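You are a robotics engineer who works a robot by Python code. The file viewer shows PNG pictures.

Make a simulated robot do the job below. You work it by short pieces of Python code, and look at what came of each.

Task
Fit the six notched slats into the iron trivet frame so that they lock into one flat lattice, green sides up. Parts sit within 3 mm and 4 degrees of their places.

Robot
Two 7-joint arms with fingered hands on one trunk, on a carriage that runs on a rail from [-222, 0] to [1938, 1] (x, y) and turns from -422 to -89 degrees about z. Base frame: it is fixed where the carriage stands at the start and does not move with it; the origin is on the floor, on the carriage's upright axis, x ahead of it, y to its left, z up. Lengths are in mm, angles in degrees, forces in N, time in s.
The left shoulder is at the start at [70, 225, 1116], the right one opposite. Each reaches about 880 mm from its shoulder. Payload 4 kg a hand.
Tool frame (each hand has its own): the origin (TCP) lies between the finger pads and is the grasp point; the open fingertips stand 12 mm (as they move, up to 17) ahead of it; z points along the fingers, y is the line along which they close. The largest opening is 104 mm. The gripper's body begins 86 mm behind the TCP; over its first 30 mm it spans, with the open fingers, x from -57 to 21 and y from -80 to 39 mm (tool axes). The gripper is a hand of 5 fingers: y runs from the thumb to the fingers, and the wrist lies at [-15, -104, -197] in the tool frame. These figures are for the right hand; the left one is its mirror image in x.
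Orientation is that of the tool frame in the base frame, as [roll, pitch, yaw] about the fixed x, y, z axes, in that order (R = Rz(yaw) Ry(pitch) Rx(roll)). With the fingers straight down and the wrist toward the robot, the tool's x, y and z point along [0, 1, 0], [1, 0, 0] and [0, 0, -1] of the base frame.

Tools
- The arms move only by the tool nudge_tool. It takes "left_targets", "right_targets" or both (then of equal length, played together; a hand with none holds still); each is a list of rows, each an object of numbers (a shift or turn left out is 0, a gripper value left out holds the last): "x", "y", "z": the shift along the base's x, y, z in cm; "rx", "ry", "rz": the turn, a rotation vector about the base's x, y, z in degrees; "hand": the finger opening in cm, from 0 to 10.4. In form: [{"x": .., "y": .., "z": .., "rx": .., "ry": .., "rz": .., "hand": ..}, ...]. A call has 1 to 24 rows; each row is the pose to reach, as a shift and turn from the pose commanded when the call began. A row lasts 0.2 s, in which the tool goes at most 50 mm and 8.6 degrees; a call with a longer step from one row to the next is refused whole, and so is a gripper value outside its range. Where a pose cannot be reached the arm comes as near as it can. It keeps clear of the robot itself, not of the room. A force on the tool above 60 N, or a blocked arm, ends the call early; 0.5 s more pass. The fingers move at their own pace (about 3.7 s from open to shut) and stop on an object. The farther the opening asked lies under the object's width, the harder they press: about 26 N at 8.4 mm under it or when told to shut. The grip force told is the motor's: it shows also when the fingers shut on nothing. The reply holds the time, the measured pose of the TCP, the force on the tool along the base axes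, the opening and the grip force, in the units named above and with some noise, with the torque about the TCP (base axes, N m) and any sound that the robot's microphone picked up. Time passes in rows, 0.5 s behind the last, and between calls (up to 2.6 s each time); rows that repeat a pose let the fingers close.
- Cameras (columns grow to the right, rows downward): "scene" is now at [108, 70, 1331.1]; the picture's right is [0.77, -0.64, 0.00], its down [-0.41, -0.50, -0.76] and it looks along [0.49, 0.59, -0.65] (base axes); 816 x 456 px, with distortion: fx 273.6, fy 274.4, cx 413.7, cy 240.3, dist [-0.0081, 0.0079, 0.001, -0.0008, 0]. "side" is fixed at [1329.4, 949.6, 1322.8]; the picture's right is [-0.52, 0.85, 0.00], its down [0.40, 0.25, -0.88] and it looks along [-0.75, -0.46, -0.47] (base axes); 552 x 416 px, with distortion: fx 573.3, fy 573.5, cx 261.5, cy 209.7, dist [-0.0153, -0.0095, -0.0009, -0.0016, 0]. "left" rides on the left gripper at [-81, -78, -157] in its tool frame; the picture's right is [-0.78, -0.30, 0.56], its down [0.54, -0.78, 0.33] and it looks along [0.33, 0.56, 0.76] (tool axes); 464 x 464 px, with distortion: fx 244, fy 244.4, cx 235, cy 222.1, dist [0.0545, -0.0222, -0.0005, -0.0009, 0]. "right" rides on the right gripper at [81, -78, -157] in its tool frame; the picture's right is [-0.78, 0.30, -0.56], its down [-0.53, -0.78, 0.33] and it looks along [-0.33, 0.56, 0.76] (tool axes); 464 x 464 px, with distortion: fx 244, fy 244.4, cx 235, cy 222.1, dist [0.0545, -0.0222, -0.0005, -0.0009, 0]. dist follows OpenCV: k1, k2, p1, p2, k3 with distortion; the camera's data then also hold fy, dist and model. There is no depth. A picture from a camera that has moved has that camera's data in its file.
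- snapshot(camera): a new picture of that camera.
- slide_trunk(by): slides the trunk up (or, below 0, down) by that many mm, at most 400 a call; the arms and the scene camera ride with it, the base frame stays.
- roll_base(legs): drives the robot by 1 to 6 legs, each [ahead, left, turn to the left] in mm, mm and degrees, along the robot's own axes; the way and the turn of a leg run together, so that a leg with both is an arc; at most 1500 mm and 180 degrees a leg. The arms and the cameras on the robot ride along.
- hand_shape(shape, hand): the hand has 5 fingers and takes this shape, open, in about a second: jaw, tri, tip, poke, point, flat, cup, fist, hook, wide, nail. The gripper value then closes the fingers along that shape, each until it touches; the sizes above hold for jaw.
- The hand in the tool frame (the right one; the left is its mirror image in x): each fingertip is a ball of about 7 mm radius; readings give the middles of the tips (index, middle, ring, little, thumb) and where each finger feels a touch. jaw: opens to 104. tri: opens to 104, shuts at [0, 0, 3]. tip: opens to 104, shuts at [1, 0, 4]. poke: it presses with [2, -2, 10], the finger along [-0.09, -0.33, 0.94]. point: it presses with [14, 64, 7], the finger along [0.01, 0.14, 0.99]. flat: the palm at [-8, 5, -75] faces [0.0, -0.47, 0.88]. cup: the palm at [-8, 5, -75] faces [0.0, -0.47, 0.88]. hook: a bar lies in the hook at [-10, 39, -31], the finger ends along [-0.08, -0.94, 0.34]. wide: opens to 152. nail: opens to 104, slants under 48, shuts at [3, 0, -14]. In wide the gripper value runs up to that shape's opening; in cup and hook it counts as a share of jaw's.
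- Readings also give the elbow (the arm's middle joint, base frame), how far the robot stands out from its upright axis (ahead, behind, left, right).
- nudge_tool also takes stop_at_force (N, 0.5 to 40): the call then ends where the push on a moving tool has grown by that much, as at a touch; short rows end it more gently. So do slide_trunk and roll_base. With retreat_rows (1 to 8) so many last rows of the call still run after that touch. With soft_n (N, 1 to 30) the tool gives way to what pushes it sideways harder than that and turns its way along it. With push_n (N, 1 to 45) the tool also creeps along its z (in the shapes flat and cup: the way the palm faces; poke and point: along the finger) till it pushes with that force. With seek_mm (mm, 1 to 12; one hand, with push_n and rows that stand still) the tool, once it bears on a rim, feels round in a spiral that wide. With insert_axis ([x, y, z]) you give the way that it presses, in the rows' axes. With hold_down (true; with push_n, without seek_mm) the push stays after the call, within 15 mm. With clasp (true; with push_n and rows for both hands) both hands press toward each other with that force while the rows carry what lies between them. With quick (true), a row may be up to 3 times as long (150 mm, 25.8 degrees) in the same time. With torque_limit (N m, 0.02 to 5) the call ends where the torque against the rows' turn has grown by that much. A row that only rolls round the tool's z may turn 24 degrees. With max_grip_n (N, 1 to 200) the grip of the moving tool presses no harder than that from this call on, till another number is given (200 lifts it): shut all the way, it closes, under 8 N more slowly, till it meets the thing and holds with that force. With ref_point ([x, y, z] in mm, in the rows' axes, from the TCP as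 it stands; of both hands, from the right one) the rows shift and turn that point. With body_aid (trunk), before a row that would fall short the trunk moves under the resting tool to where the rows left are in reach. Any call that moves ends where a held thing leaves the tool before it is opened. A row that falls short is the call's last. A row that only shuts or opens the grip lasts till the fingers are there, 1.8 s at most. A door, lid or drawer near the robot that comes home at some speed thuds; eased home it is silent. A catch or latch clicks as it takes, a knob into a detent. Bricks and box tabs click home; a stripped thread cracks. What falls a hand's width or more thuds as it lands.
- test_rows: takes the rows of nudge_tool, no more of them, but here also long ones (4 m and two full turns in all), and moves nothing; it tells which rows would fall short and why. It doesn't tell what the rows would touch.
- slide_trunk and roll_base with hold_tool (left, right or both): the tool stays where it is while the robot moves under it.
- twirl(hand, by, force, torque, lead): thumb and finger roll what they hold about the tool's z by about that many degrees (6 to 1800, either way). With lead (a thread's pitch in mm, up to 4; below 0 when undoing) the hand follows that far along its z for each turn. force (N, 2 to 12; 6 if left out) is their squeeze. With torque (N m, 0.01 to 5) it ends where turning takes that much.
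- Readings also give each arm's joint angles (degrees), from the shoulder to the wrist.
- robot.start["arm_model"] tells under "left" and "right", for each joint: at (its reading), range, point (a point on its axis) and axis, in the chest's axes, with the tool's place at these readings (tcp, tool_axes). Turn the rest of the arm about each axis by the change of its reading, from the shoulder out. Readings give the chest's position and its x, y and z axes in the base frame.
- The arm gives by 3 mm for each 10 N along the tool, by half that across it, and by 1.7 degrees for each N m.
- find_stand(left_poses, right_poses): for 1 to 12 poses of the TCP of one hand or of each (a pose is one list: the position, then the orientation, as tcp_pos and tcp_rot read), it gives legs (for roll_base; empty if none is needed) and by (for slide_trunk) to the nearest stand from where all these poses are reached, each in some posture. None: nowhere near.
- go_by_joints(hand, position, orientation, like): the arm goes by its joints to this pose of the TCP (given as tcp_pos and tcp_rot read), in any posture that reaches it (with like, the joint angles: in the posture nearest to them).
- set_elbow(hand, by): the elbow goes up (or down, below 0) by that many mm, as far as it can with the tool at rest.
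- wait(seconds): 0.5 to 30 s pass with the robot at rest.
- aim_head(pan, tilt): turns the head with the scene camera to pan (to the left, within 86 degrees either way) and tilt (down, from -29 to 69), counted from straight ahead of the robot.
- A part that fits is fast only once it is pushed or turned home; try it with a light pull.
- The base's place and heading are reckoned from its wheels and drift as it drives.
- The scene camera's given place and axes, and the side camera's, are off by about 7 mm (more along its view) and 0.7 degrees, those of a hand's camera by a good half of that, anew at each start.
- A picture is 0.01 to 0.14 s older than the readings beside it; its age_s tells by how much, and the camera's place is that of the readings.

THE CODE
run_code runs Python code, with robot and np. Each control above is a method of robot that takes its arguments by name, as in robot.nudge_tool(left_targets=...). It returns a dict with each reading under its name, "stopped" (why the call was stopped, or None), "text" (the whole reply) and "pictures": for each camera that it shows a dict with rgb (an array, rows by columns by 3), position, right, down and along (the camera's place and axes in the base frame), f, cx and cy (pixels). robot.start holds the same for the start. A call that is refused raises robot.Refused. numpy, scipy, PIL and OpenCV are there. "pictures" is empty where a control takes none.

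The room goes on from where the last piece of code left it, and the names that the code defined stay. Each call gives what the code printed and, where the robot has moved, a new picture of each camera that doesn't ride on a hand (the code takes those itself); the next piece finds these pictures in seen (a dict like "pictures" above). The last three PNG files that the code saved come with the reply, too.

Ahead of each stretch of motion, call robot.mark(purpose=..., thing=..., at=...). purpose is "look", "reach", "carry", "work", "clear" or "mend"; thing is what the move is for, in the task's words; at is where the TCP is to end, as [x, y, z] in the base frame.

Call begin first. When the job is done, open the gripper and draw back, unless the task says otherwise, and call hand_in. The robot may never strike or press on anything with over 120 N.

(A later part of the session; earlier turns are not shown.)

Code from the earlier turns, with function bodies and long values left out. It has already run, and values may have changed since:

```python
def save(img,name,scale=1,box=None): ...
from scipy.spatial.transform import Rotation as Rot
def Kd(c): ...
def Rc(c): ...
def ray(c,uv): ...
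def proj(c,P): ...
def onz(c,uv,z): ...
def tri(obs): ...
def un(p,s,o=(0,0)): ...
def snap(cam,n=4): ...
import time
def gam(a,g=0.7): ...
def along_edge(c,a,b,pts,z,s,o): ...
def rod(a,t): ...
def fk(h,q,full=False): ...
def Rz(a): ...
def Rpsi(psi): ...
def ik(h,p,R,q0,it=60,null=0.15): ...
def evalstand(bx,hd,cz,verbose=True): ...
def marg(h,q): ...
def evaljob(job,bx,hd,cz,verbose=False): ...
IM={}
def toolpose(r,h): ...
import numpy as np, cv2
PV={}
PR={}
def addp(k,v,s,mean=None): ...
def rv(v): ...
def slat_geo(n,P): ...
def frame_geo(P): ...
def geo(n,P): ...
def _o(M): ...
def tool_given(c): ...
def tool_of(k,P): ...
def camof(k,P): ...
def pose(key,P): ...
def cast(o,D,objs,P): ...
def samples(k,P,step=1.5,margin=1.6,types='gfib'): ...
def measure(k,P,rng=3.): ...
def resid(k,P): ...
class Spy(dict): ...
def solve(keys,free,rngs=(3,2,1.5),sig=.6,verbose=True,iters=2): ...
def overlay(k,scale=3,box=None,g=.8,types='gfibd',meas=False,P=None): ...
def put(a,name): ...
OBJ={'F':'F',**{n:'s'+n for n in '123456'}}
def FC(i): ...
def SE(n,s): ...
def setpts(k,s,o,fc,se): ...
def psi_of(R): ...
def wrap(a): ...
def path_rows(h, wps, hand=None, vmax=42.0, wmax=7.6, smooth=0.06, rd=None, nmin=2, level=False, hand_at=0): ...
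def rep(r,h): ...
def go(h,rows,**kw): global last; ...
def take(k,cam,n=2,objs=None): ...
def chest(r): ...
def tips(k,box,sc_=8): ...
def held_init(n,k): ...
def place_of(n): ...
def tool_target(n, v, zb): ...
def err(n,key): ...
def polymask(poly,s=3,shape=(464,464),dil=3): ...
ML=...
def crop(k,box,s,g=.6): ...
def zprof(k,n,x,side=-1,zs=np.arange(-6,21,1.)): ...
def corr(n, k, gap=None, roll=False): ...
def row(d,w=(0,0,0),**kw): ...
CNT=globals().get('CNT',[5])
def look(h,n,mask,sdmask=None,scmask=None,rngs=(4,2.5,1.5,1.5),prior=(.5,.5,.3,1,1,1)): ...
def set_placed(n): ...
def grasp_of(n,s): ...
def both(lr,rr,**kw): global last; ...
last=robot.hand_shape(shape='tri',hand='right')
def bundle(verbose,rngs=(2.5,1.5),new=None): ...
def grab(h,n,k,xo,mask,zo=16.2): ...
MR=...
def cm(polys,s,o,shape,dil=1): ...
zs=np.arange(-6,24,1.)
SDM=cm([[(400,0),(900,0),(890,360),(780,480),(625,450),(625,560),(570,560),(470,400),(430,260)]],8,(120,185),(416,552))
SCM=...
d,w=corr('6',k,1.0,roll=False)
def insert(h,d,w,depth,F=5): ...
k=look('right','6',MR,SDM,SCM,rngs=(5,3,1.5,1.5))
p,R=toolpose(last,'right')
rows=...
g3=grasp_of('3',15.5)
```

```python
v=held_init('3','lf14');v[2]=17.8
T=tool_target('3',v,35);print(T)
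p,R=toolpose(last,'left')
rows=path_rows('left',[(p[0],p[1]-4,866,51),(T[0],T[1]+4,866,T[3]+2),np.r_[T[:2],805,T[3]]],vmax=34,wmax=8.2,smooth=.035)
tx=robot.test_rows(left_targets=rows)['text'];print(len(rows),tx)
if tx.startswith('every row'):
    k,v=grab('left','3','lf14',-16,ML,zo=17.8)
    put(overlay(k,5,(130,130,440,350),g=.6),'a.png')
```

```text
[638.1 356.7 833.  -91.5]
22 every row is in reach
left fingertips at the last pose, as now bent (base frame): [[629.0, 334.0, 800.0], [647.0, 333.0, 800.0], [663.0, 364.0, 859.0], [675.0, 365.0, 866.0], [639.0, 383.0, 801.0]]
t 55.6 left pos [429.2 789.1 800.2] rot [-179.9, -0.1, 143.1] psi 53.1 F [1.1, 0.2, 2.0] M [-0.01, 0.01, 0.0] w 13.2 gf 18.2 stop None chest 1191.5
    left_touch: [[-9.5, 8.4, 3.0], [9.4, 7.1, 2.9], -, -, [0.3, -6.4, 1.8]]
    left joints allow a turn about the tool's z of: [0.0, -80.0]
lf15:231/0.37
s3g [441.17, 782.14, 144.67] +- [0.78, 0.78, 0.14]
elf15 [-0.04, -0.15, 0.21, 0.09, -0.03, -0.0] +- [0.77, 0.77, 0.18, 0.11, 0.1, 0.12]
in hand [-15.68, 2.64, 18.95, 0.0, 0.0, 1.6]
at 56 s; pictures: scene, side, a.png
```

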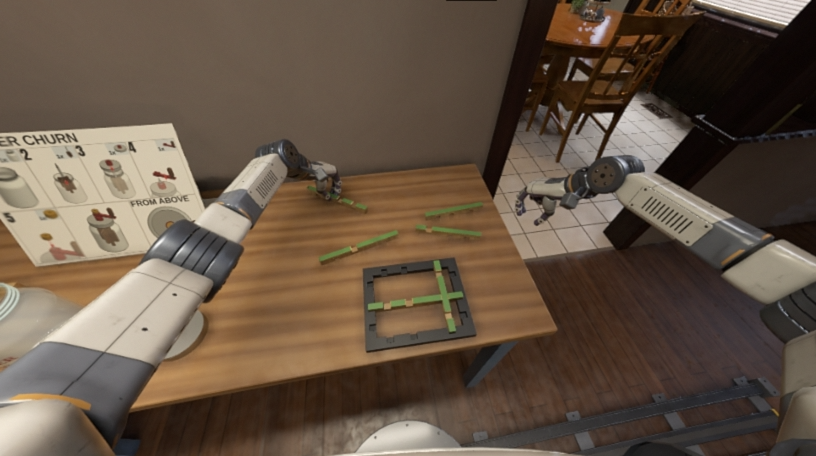

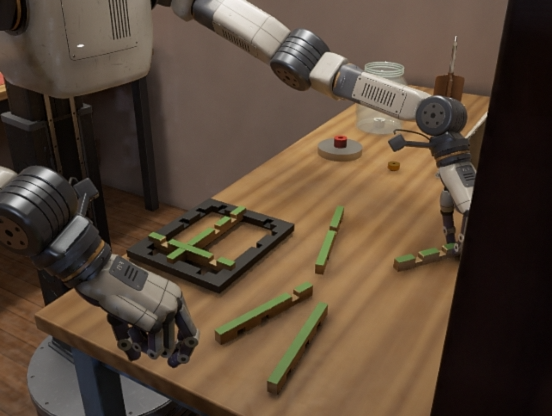

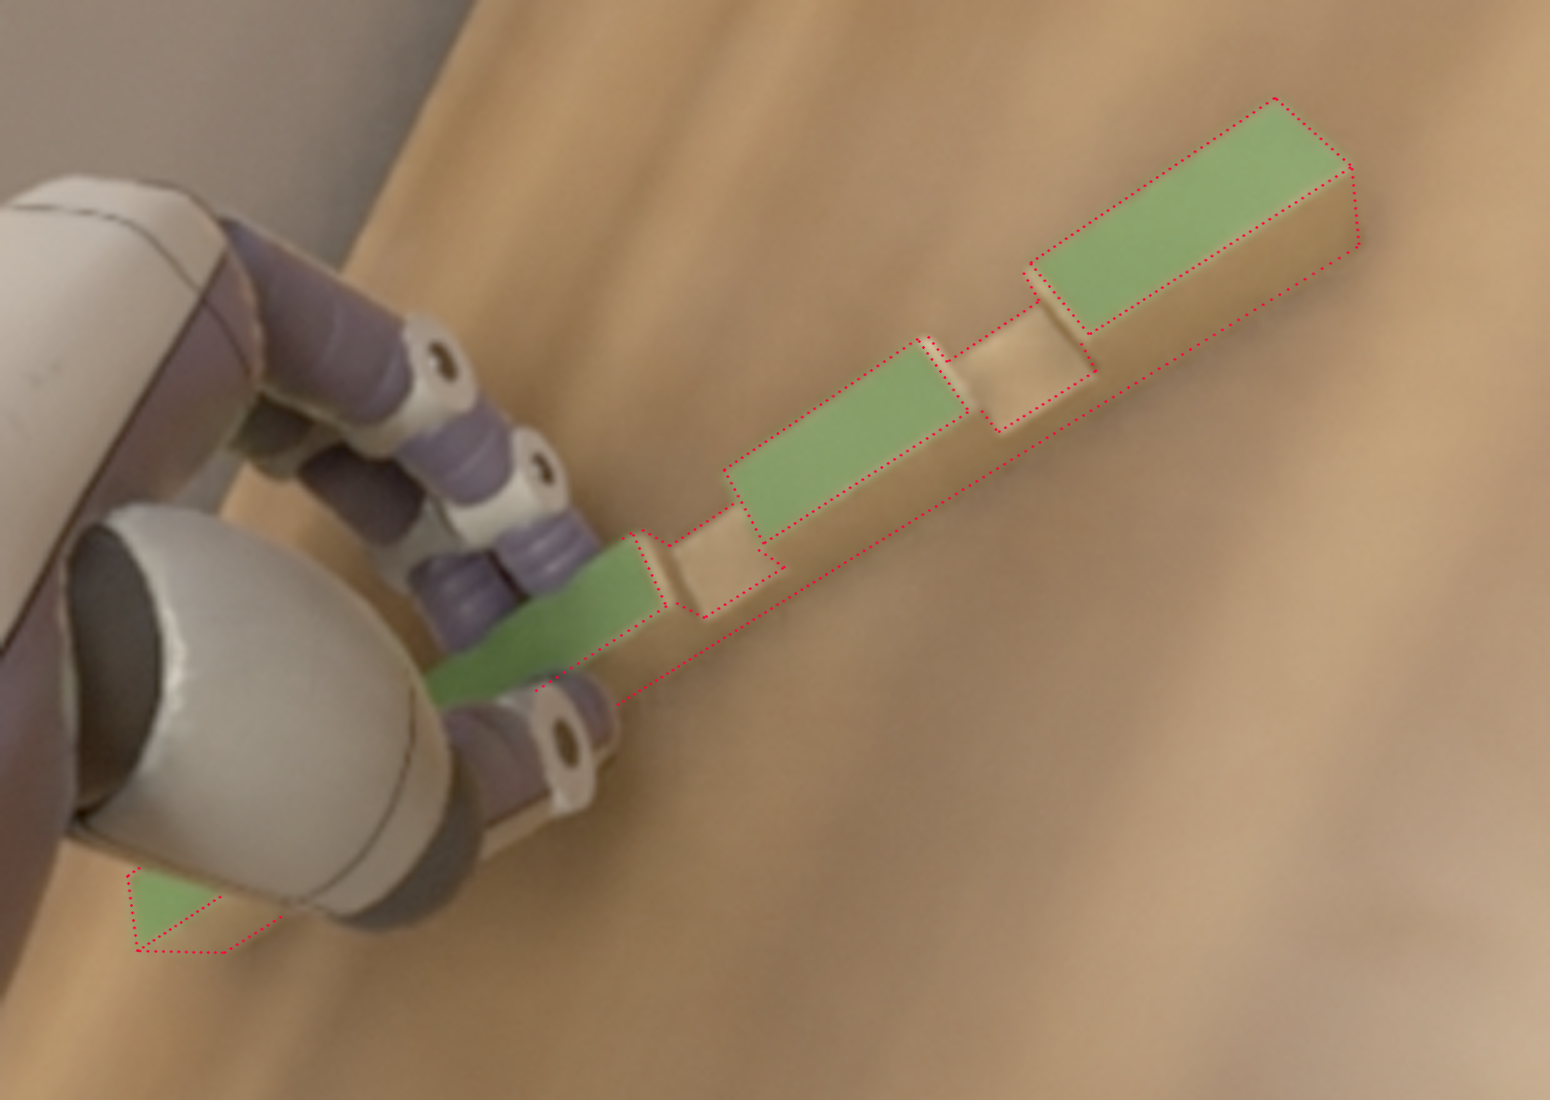

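```python
take('lf16','left',2)['mask']=ML
OBJ['3']=('h3','lf16');IM['lf16']['objs']=dict(OBJ);CNT[0]=16
take('sd16','side',3)['mask']=polymask([[(440,150),(552,100),(552,416),(432,416),(455,262),(440,240)],[(0,160),(100,175),(180,285),(200,340),(190,370),(110,360),(0,250)]],1,(416,552),1)
take('sc16','scene',3)['mask']=polymask([[(300,155),(342,160),(345,192),(332,201),(314,194)]],1,(456,816),1)
PR['h3'][1][:]=[1,1.5,1,8,2,1.5]
solve(['lf16','sd16','sc16'],['h3','elf16','esc16'],rngs=(3,2,1.5))
zprof('lf16','3',-90,1,zs);zprof('lf16','3',-40,1,zs);zprof('lf14','3',-90,1,zs)
del IM['lf15']
put(tips('lf16',(130,130,440,350),5),'a.png')
```

```text
lf16:230/0.08 sd16:793/0.12 sc16:650/0.12
h3 [-15.73, 1.29, 18.74, 3.19, 0.25, 1.59] +- [0.06, 0.23, 0.17, 0.51, 0.11, 0.08]
elf16 [0.35, -0.17, 0.06, 0.01, 0.01, 0.01] +- [0.48, 0.34, 0.36, 0.12, 0.12, 0.11]
esc16 [-0.18, -0.32, -0.15, 0.03, -0.01, -0.02] +- [0.62, 0.46, 0.54, 0.05, 0.05, 0.05]
lf16 3 -90 [101 100  98  97  95  95  95  96  99 100 102 103 105 106 108 109 110 111 111 112 113 115 116 117 117 119 118 109  99  94]
lf16 3 -40 [ 98  98  97  96  95  94  91  90  90  90  92  93  95  96  98  99 100 101 102 103 104 104 105 104 105 109 110 104  95  90]
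lf14 3 -90 [106 105 103 103 102 101 100 100 101 101 102 103 104 106 107 108 110 111 111 112 114 115 115 116 117 120 121 117 110 105]
at 56 s; pictures: a.png
```

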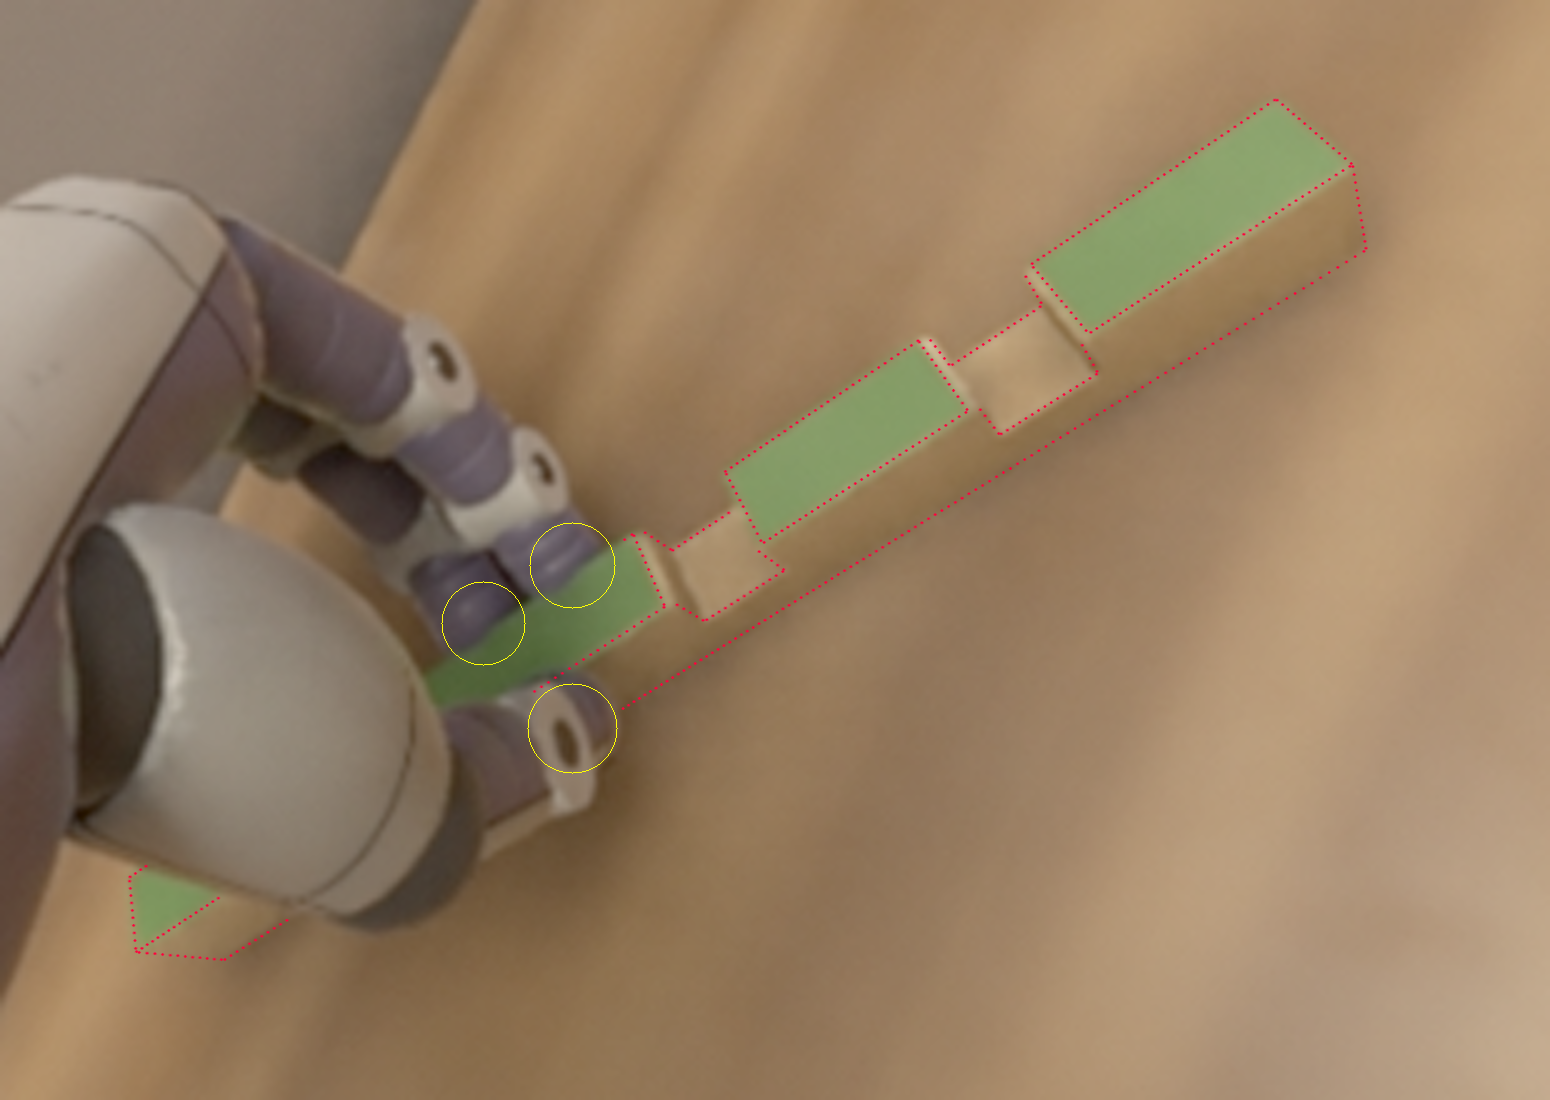

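```python
T=tool_target('3',PV['h3'],35)
robot.mark(purpose="carry",thing="long slat with two top notches",at=[T[0],T[1],808])
go('left',[row((0,0,z)) for z in (3,9,14)]);print(last['left_fingertips'])
k=look('left','3',ML,IM['sd16']['mask'],IM['sc16']['mask'],rngs=(5,3,2,1.5),prior=(1,1.5,1,5,2,1.5))
zprof(k,'3',-90,1,zs);zprof(k,'3',-40,1,zs)
put(tips(k,(130,130,440,350),5),'a.png')
```

```text
t 56.7 left pos [428.6 789.7 813.2] rot [-179.8, -0.1, 143.1] psi 53.1 F [-0.4, -0.1, 0.1] M [-0.02, 0.0, 0.02] w 13.3 gf 18.3 stop None chest 1191.5
    left_touch: [[-8.4, 9.7, 2.2], [7.7, 7.7, 3.2], -, -, [0.0, -6.0, 2.2]]
    left joints allow a turn about the tool's z of: [10.0, -80.0]
[[-8.3, 13.0, 3.3], [9.0, 12.9, 3.3], [25.1, -4.1, -65.5], [37.6, -5.2, -70.4], [-0.3, -11.3, 2.6]]
lf17:229/0.10 sd17:793/0.12 sc17:650/0.12
h3_17 [-15.6, 1.14, 18.8, 3.35, -0.32, 1.52] +- [0.06, 0.23, 0.17, 0.51, 0.11, 0.08]
elf17 [-0.1, -1.1, 0.48, 0.0, -0.01, -0.02] +- [0.48, 0.34, 0.36, 0.12, 0.11, 0.11]
slat 3 off [-190.88, 420.7, 13.46] yaw 145.97 rise 0.54 roll 3.47 ends [[6.74, 360.23, 12.45], [-388.5, 481.18, 14.47]]
lf17 3 -90 [ 88  86  84  83  81  81  87  98 109 114 115 115 116 117 118 118 119 120 121 122 123 124 125 126 126 128 124 112 100  95]
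lf17 3 -40 [ 87  85  83  82  80  78  81  88  95 100 102 102 103 103 105 106 107 108 109 110 111 112 112 112 113 115 113 104  95  90]
at 57 s; pictures: scene, side, a.png
```

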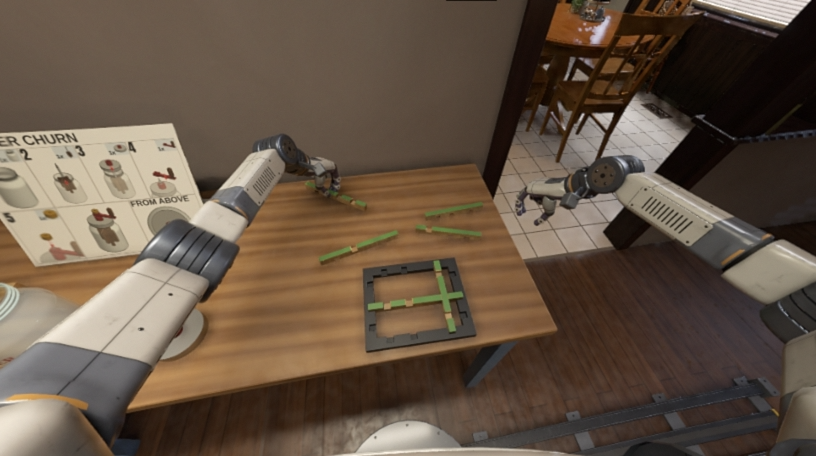

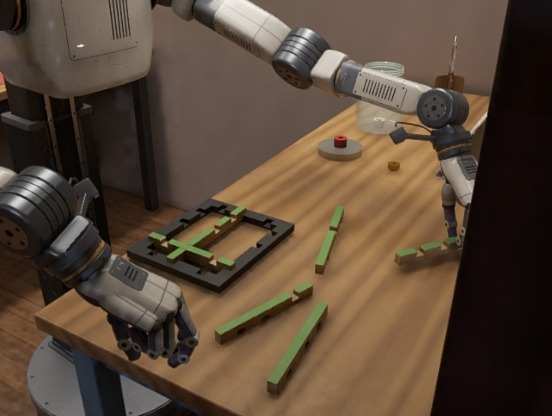

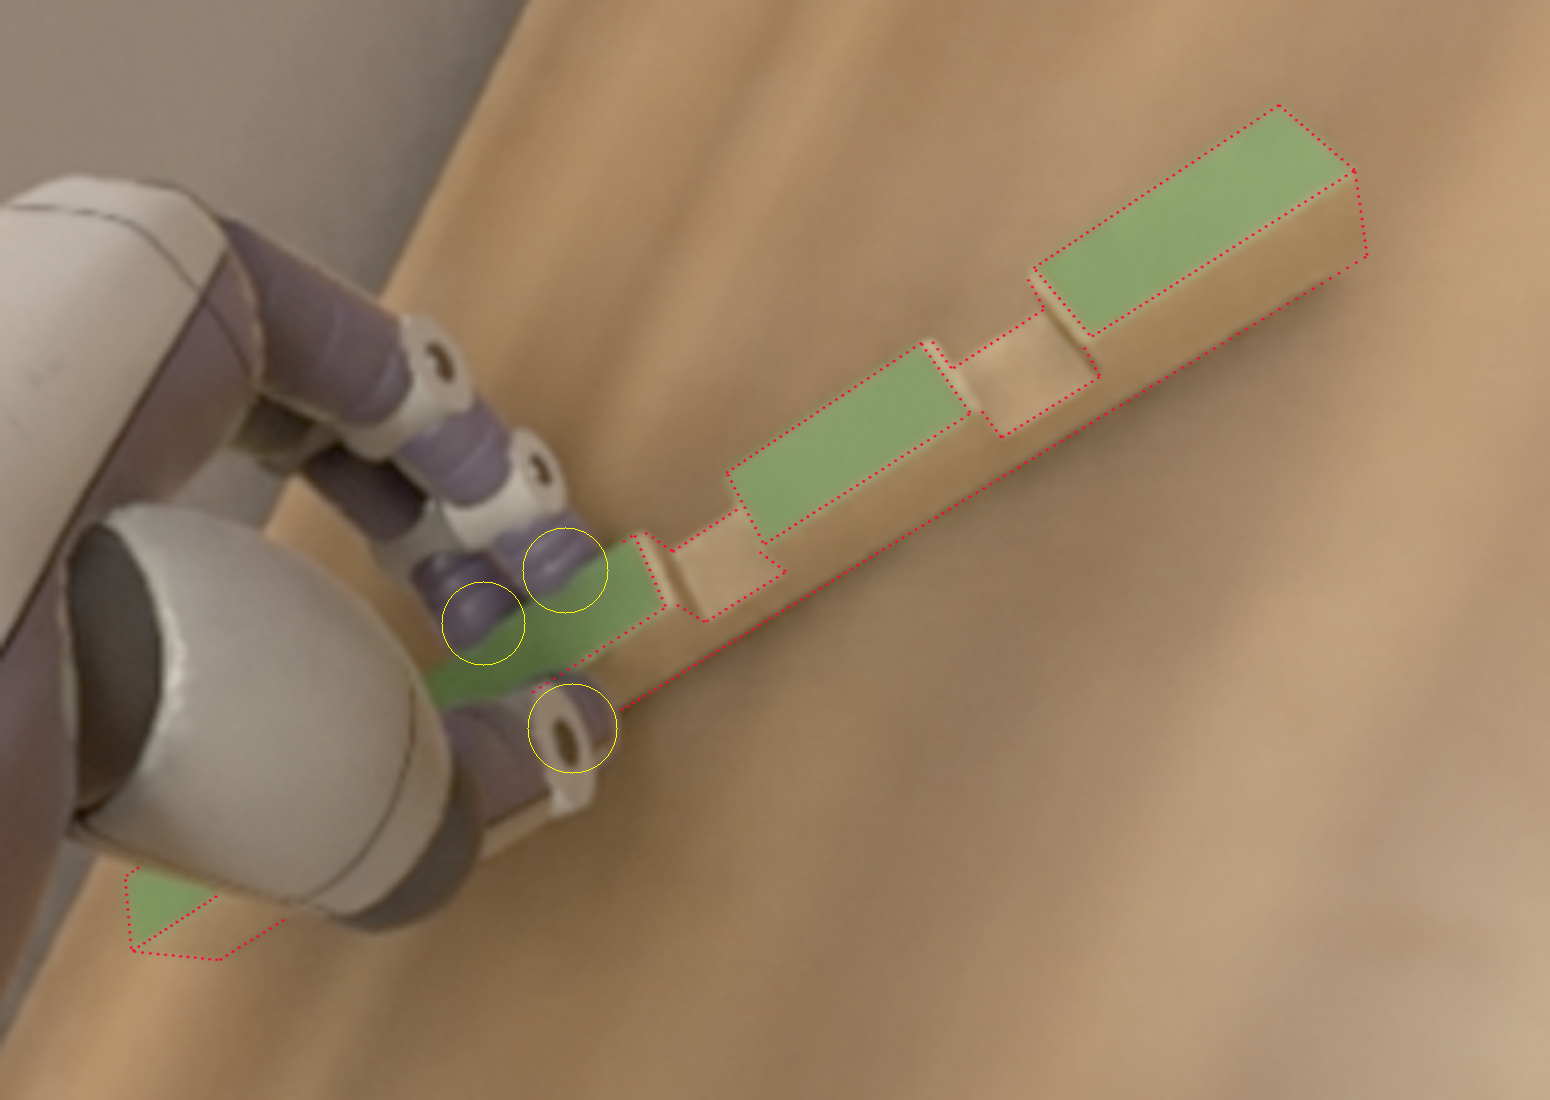

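```python
src=open('mot.py').read().replace("level=False,hand_at=0)","level=False,hand_at=0,Rend=None)").replace("    rows=[]\n    for i,y in enumerate(Y):","    if Rend is not None: tl=Rot.from_matrix(Rz(-Y[-1,3])@Rend@R.T).as_rotvec()\n    rows=[]\n    for i,y in enumerate(Y):")
src+='''
def full_target(n,v,zb):
    x,y,a=place_of(n);fp,fR=pose('F',PV);ps=fp+fR@[x,y,zb];Rs=fR@rv([0,0,a])
    Rt=Rs@(np.diag([1,-1,-1.])@rv([0,0,v[5]])@rv([v[3],v[4],0])).T
    return np.r_[ps-Rt@v[:3],psi_of(Rt)],Rt
def rd_of(k):
    h=IM[k]['cam'];p,R=tool_of(k,PV);return {h+'_tcp_pos':p,h+'_tcp_rot':Rot.from_matrix(R).as_euler('xyz',degrees=True)}
'''
open('mot.py','w').write(src);exec(src)
v=PV[OBJ['3'][0]].copy();v[3]=2.6
T,Rt=full_target('3',v,35);print(T)
rd=rd_of(k);p=rd['left_tcp_pos']
rows=path_rows('left',[(p[0]+3,p[1]-8,864,49),(T[0],T[1]+4,864,T[3]+2),T],vmax=30,wmax=7.8,smooth=.035,Rend=Rt,rd=rd)
tx=robot.test_rows(left_targets=rows)['text'];print(len(rows),tx)
if tx.startswith('every row'):
    go('left',rows);print(last['left_joint angles'],last['left_elbow'])
    k=look('left','3',ML,np.zeros((416,552),bool),np.zeros((456,816),bool),rngs=(6,4,2,1.5))
    put(overlay(k,3),'a.png')
    i=CNT[0];put(np.vstack([overlay('sc%d'%i,8,(345,245,525,360),types='gfi'),overlay('sd%d'%i,8,(120,185,300,300),types='gfi')]),'b.png')
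```

```text
[637.6 358.1 833.9 -92.9]
22 every row is in reach
left fingertips at the last pose, as now bent (base frame): [[631.0, 344.0, 831.0], [648.0, 343.0, 832.0], [665.0, 363.0, 900.0], [677.0, 363.0, 904.0], [640.0, 368.0, 832.0]]
t 61.5 left pos [639.6 356.5 836. ] rot [177.5, 0.7, -2.6] psi -92.6 F [-0.2, 0.1, -0.2] M [0.02, -0.04, 0.01] w 13.3 gf 17.9 stop None chest 1190.9
    left_touch: [[-8.2, 7.7, 2.9], [8.8, 7.6, 3.6], -, -, [1.1, -6.0, 1.0]]
    left joints allow a turn about the tool's z of: [90.0, -180.0]
[62.7, 5.8, -82.7, 81.5, 101.3, -97.9, -98.8] [353.2, 399.5, 1035.7]
lf18:1130/0.23 sd18:715/0.13 sc18:411/0.17
h3_18 [-15.05, 0.85, 18.59, 1.27, 0.02, -1.48] +- [0.06, 0.19, 0.12, 0.45, 0.09, 0.06]
elf18 [1.33, 0.26, -1.23, 0.0, -0.34, 0.12] +- [0.05, 0.04, 0.05, 0.05, 0.04, 0.02]
slat 3 off [1.35, -0.86, 35.34] yaw -2.67 rise -0.30 roll -1.23 ends [[1.47, 4.17, 35.91], [1.23, -5.88, 34.77]]
at 62 s; pictures: scene, side, a.png, b.png
```

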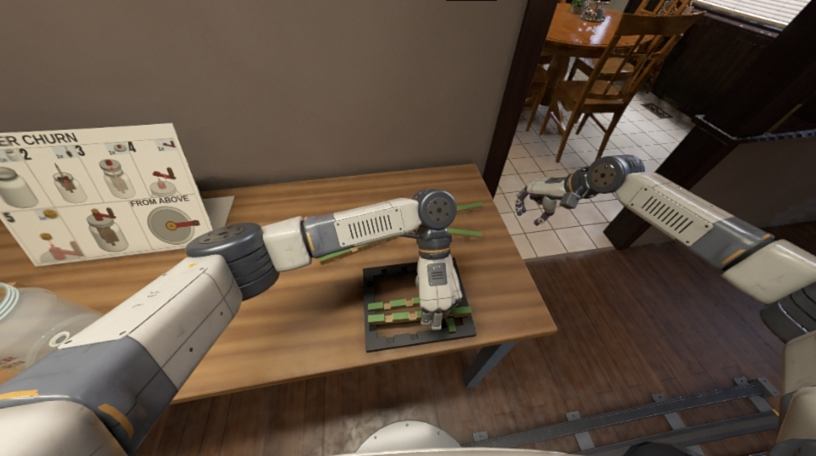

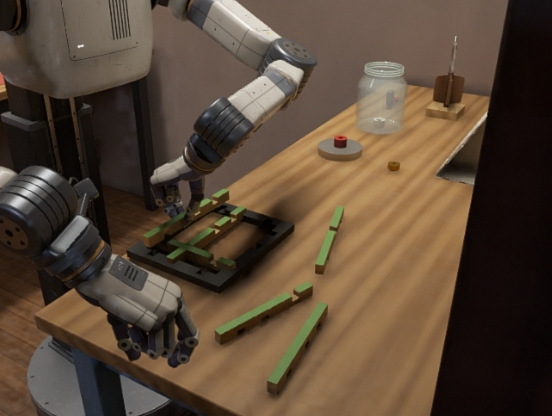

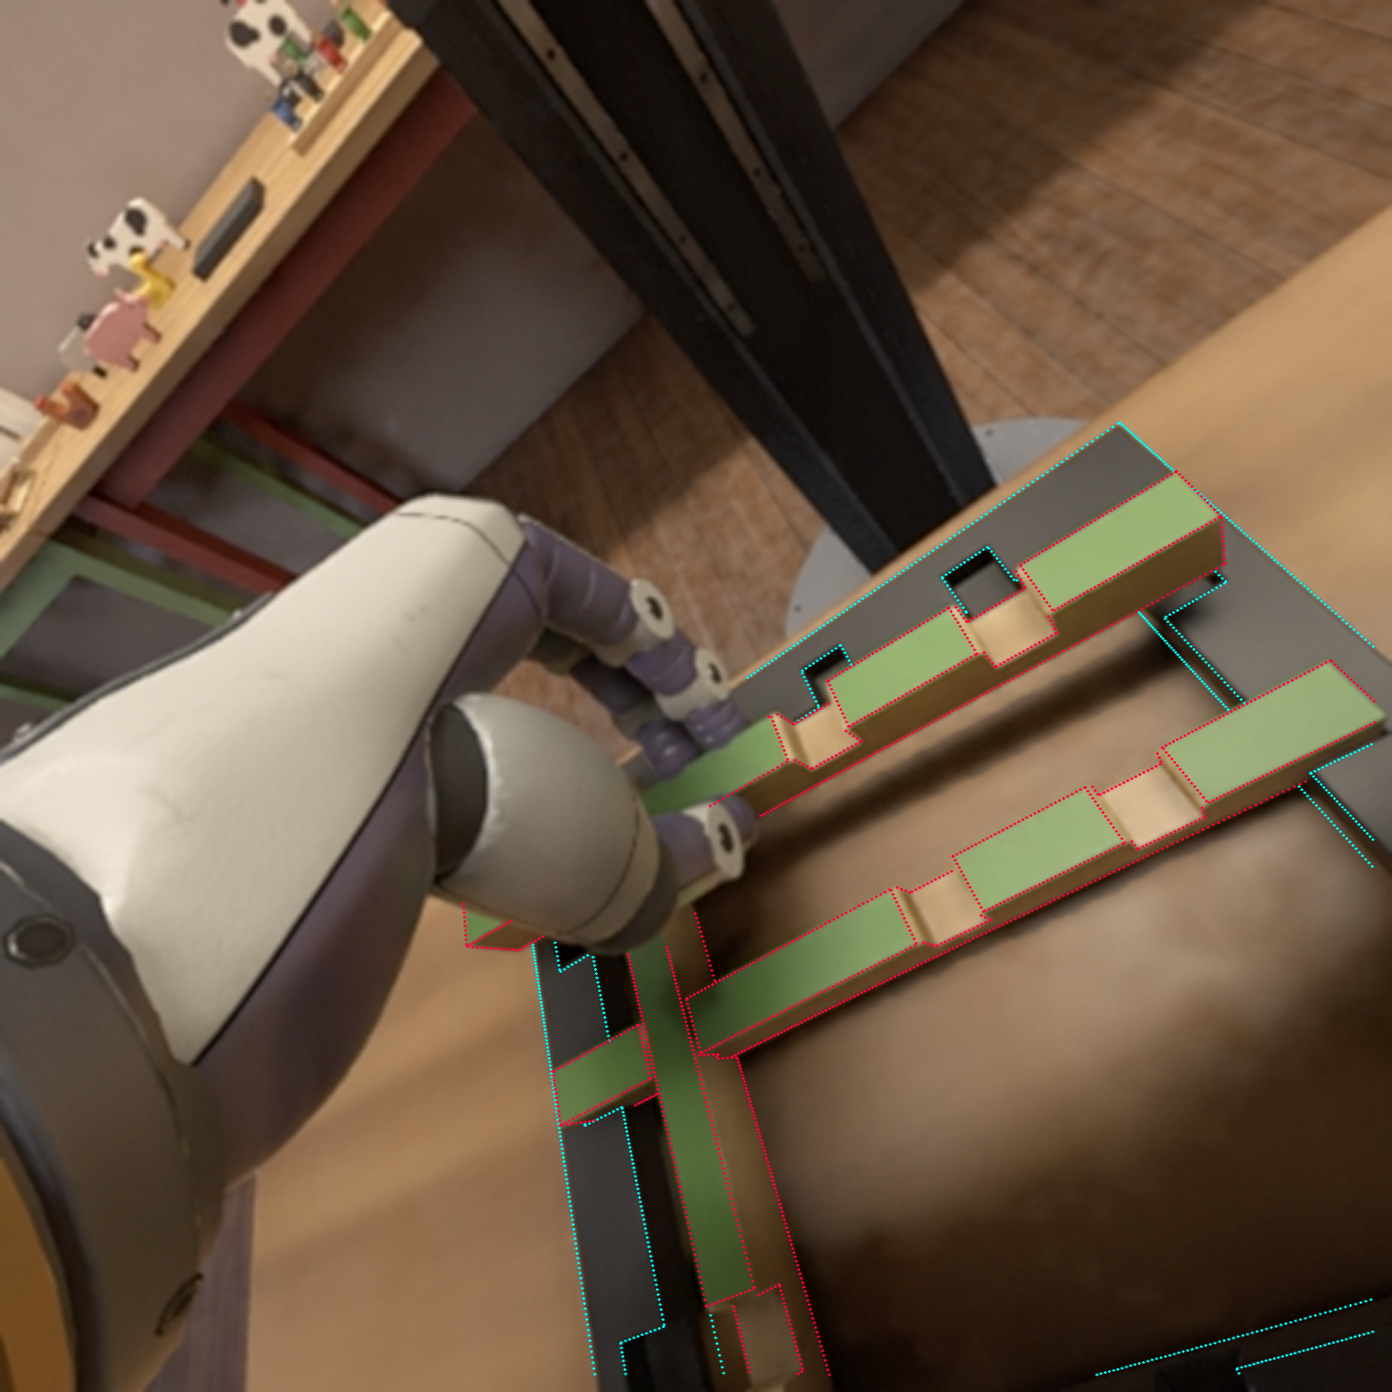

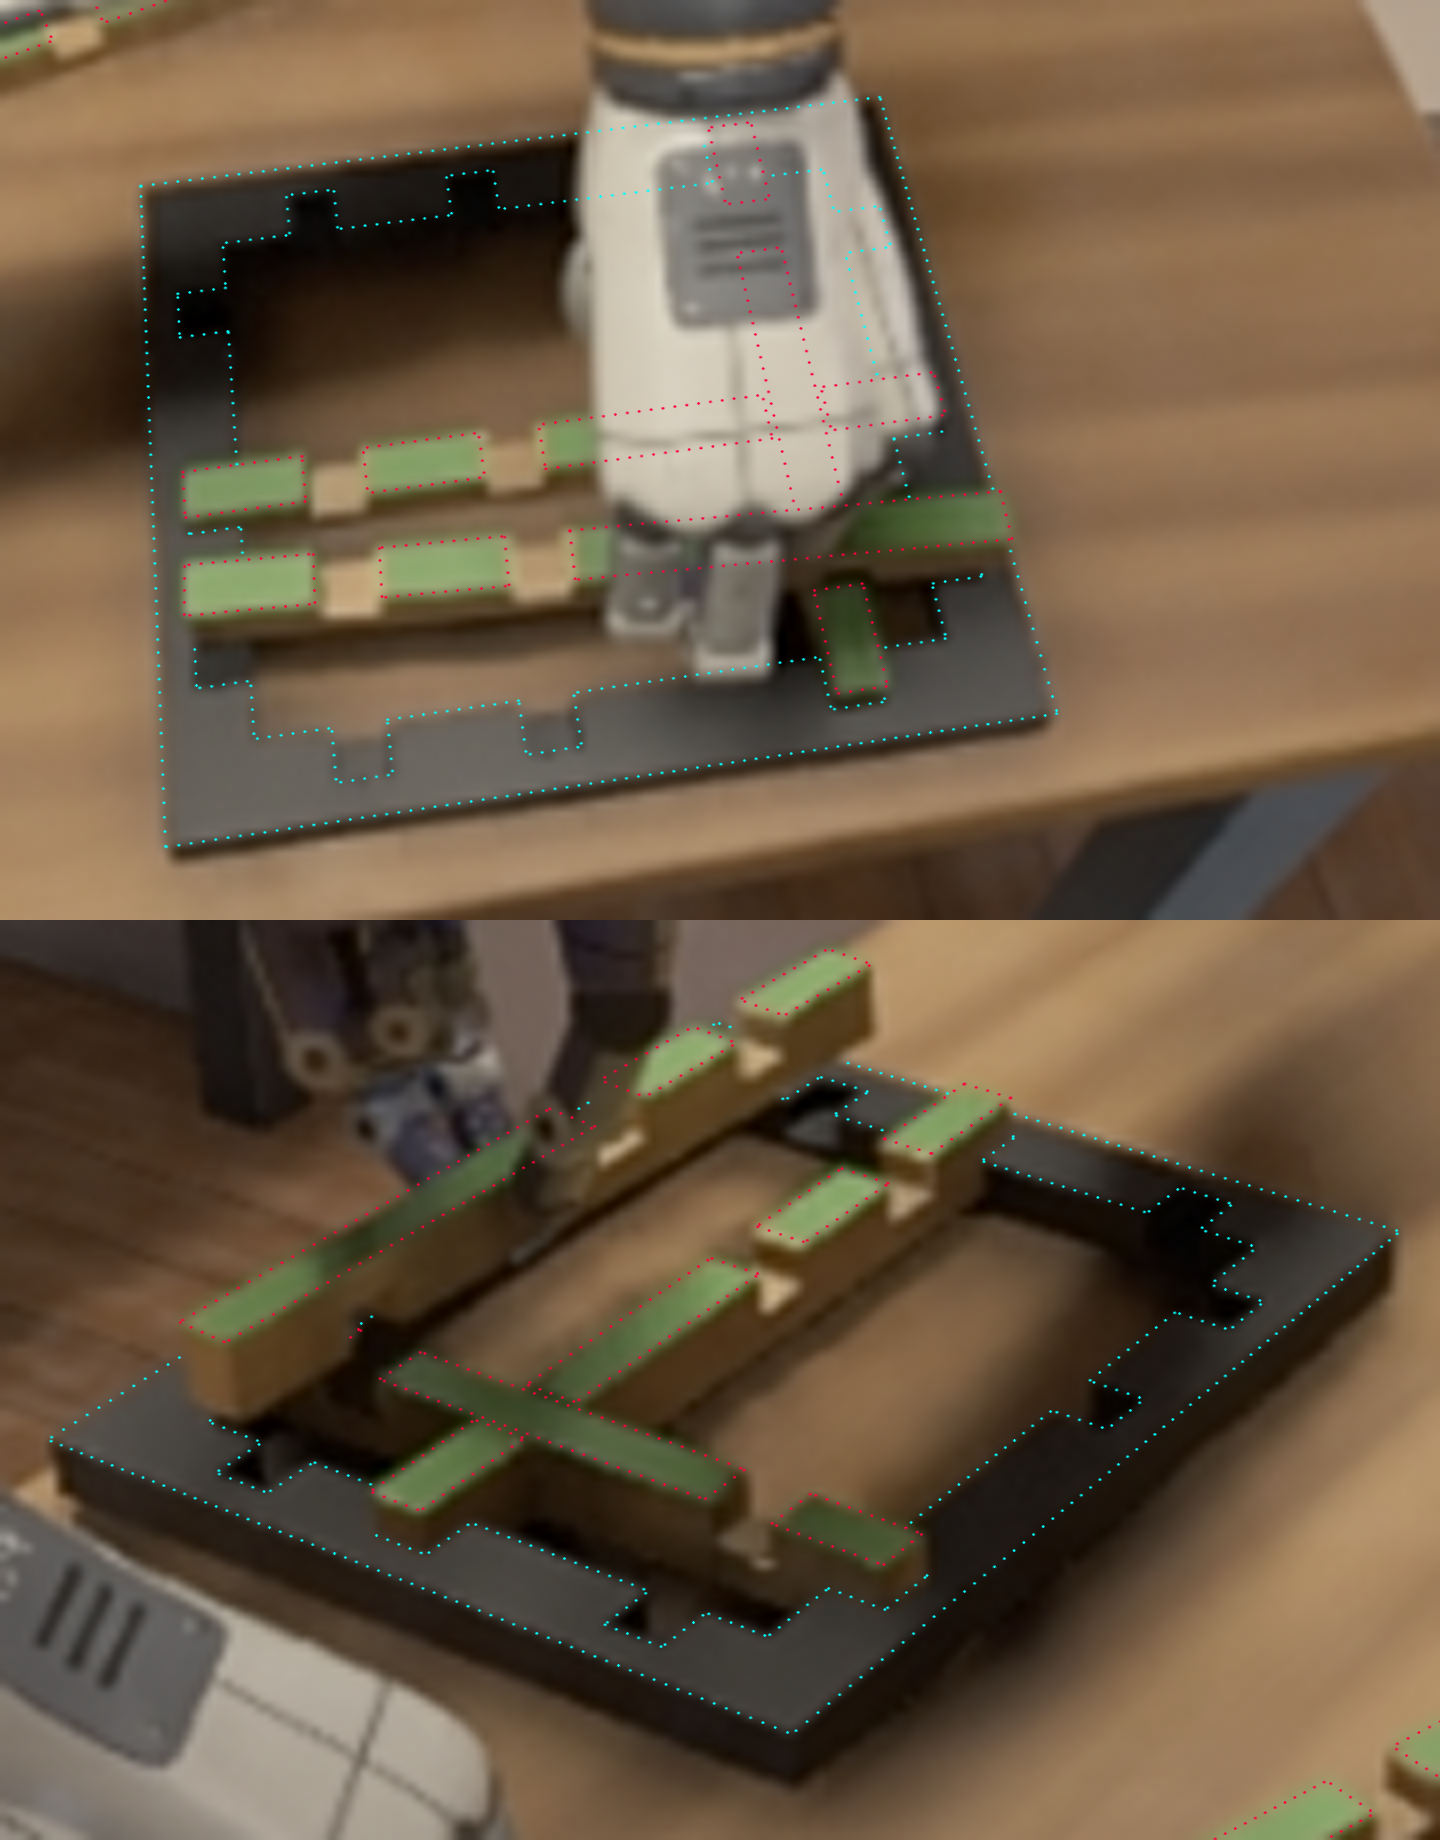

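```python
RHM=polymask([[(0,160),(100,175),(112,245),(180,285),(200,340),(190,370),(110,360),(0,250)]],1,(416,552),1)
SDM=cm([[(230,-200),(690,-200),(680,90),(635,150),(600,300),(520,330),(520,200),(420,270),(350,240),(270,150)]],8,(120,185),(416,552))|RHM
SCM=cm([[(560,290),(580,-100),(-300,100),(-300,-200),(600,-450),(900,-450),(860,90),(950,420),(850,520),(780,580),(780,690),(600,690),(595,400)]],8,(345,245),(456,816))
IM['sd18']['mask']=SDM;IM['sc18']['mask']=SCM;IM['sd14']['mask']=IM['sd16']['mask'];IM['sc14']['mask']=IM['sc16']['mask']
def renew(tag,ks=()):
    for n in '123456':
        if isinstance(OBJ[n],str) and OBJ[n][0]=='p':
            x,y,a=place_of(n);key='p'+n+tag;addp(key,PV[OBJ[n]],[.5,.5,.3,.3,.1,.2],mean=[x,y,9.1,0,0,a]);OBJ[n]=key
            for k_ in ks: IM[k_]['objs'][n]=key
renew('b',[x for x in IM if int(x[2:])>=14])
t=time.time()
bundle(['table','F','p2b','p6b','mleft','slat','long','short','frame','elf18','h3_18'],rngs=(2,1.5));print(time.time()-t)
err('3',OBJ['3']);err('2',OBJ['2']);err('6',OBJ['6'])
zprof(k,'3',-90,1,zs);zprof(k,'3',-40,1,zs);zprof('sd18','3',90,1,zs)
```

```text
sd0:967/0.09 sc0:422/0.28 lf0:531/0.10 rt0:116/0.15 sc1:645/0.10 lf1:344/0.09 rt1:836/0.11 rt2:581/0.11 lf2:801/0.12 lf3:697/0.11 lf4:656/0.10 lf5:1562/0.14 sc5:465/0.10 sd5:741/0.11 lf6:1565/0.14 sd6:742/0.11 lf7:1557/0.14 sd7:744/0.11 lf8:258/0.07 rt8:516/0.08 sc8:596/0.10 rt9:462/0.10 rt10:1118/0.13 sc10:496/0.12 sd10:689/0.10 rt11:1018/0.10 sd11:682/0.10 sc11:487/0.11 rt12:1024/0.10 sd12:683/0.10 sc12:484/0.10 rt13:1044/0.10 sd13:668/0.10 sc13:483/0.10 lf14:259/0.07 sc14:650/0.11 sd14:788/0.10 lf16:231/0.08 sd16:793/0.11 sc16:649/0.11 lf17:230/0.10 sd17:794/0.11 sc17:650/0.11 lf18:1134/0.20 sd18:702/0.11 sc18:374/0.15
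table [780.21, -0.0, 0.0] +- [0.24, 0.03, 0.03]
slat [13.65, 20.3, 17.22, 14.6] +- [0.03, 0.02, 0.04, 0.5]
long [216.28, -66.23, -16.07, 66.05] +- [0.19, 0.07, 0.05, 0.07]
short [179.78, -52.99, -9.02, 53.08] +- [0.17, 0.06, 0.09, 0.07]
frame [236.41, 200.42, 24.13, 18.99, 14.66, 14.45, 9.1] +- [0.21, 0.18, 0.05, 0.06, 0.07, 0.05, 1.0]
F [622.86, 409.44, -1.4] +- [0.25, 0.25, 0.05]
mleft [-1.31, 3.14, -0.65, 0.18, -0.17, -0.12] +- [0.26, 0.26, 0.23, 0.05, 0.05, 0.05]
h3_18 [-14.98, 0.88, 18.71, 1.26, -0.17, -1.46] +- [0.21, 0.27, 0.18, 0.47, 0.1, 0.09]
elf18 [1.46, 0.29, -0.99, -0.16, -0.08, -0.0] +- [0.4, 0.4, 0.24, 0.08, 0.07, 0.05]
p2b [0.3, -9.14, 8.94, -0.55, 0.03, -0.02] +- [0.07, 0.12, 0.09, 0.26, 0.05, 0.04]
p6b [66.48, 0.36, 9.07, 0.14, 0.06, 90.03] +- [0.12, 0.11, 0.08, 0.25, 0.06, 0.07]
16.687843561172485
slat 3 off [1.72, -0.43, 35.53] yaw -2.72 rise -0.36 roll -1.42 ends [[1.84, 4.69, 36.22], [1.59, -5.56, 34.85]]
slat 2 off [0.3, -0.12, 8.94] yaw -0.02 rise -0.03 roll -0.55 ends [[0.3, -0.08, 8.99], [0.3, -0.15, 8.89]]
slat 6 off [0.44, 0.36, 9.07] yaw 0.03 rise -0.06 roll 0.14 ends [[0.48, 0.36, 9.16], [0.4, 0.36, 8.98]]
lf18 3 -90 [ 86  87  87  87  84  78  70  65  63  63  63  63  63  64  64  64  65  66  67  67  68  69  69  68  68  79 106 131 140 139]
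lf18 3 -40 [146 147 147 143 134 119  97  79  71  70  71  72  72  73  73  74  75  76  77  77  78  78  78  77  80  94 115 133 139 137]
sd18 3 90 [14 16 18 20 25 33 42 51 56 58 60 61 62 63 63 63 63 63 63 63 63 62 61 60 61 65 72 79 81 81]
at 62 s; pictures: none, as the robot has not moved
```

```python
def align(h,n,k,gap=2.0,roll=False):
    d,w=corr(n,k,gap,roll=roll)
    rows=[row((d[0]*.6,d[1]*.6,-1),w*.6),row((d[0],d[1],-3),w),row((d[0],d[1],-6),w),row((d[0],d[1],(d[2]-6)/2),w),row(d,w)]
    go(h,rows,stop_at_force=4)
def down(m,px): return m|np.roll(m,px,0)|np.roll(m,px//2,0)
align('left','3',k)
SDM=down(SDM,7);SCM=down(SCM,3)
k=look('left','3',ML,SDM,SCM,rngs=(5,3,1.5,1.5))
zprof(k,'3',-80,1,zs);zprof(k,'3',-40,1,zs)
put(overlay(k,5,(130,130,450,380),g=.6),'a.png')
```

```text
corr [-1.9, 1.19, -14.44] [-0.01, -0.4, 2.71]
t 62.9 left pos [637.2 358.  820.1] rot [177.4, -0.2, -0.1] psi -90.1 F [0.7, 0.1, -0.6] M [-0.04, 0.02, 0.01] w 13.3 gf 17.8 stop None chest 1190.9
    left_touch: [[-7.9, 8.1, 3.1], [8.3, 8.3, 2.7], -, -, [0.4, -5.5, 2.0]]
    left joints allow a turn about the tool's z of: [90.0, -180.0]
lf19:1191/0.24 sd19:708/0.11 sc19:342/0.14
h3_19 [-14.91, 1.44, 18.64, 0.25, -0.26, -0.83] +- [0.06, 0.21, 0.13, 0.49, 0.1, 0.07]
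elf19 [1.09, -0.51, 0.85, -0.15, -0.06, -0.11] +- [0.04, 0.03, 0.05, 0.05, 0.04, 0.02]
slat 3 off [-0.14, -0.41, 21.19] yaw 0.36 rise 0.43 roll -2.52 ends [[-0.14, -1.08, 20.38], [-0.15, 0.26, 22.0]]
lf19 3 -80 [ 19  19  23  32  44  55  61  63  64  64  64  64  64  65  65  67  69  70  71  71  73  73  73  73  76  94 123 145 151 149]
lf19 3 -40 [ 23  25  29  38  49  58  63  66  68  68  69  69  70  71  71  72  73  74  75  76  77  78  77  77  82  97 121 139 145 144]
at 63 s; pictures: scene, side, a.png
```

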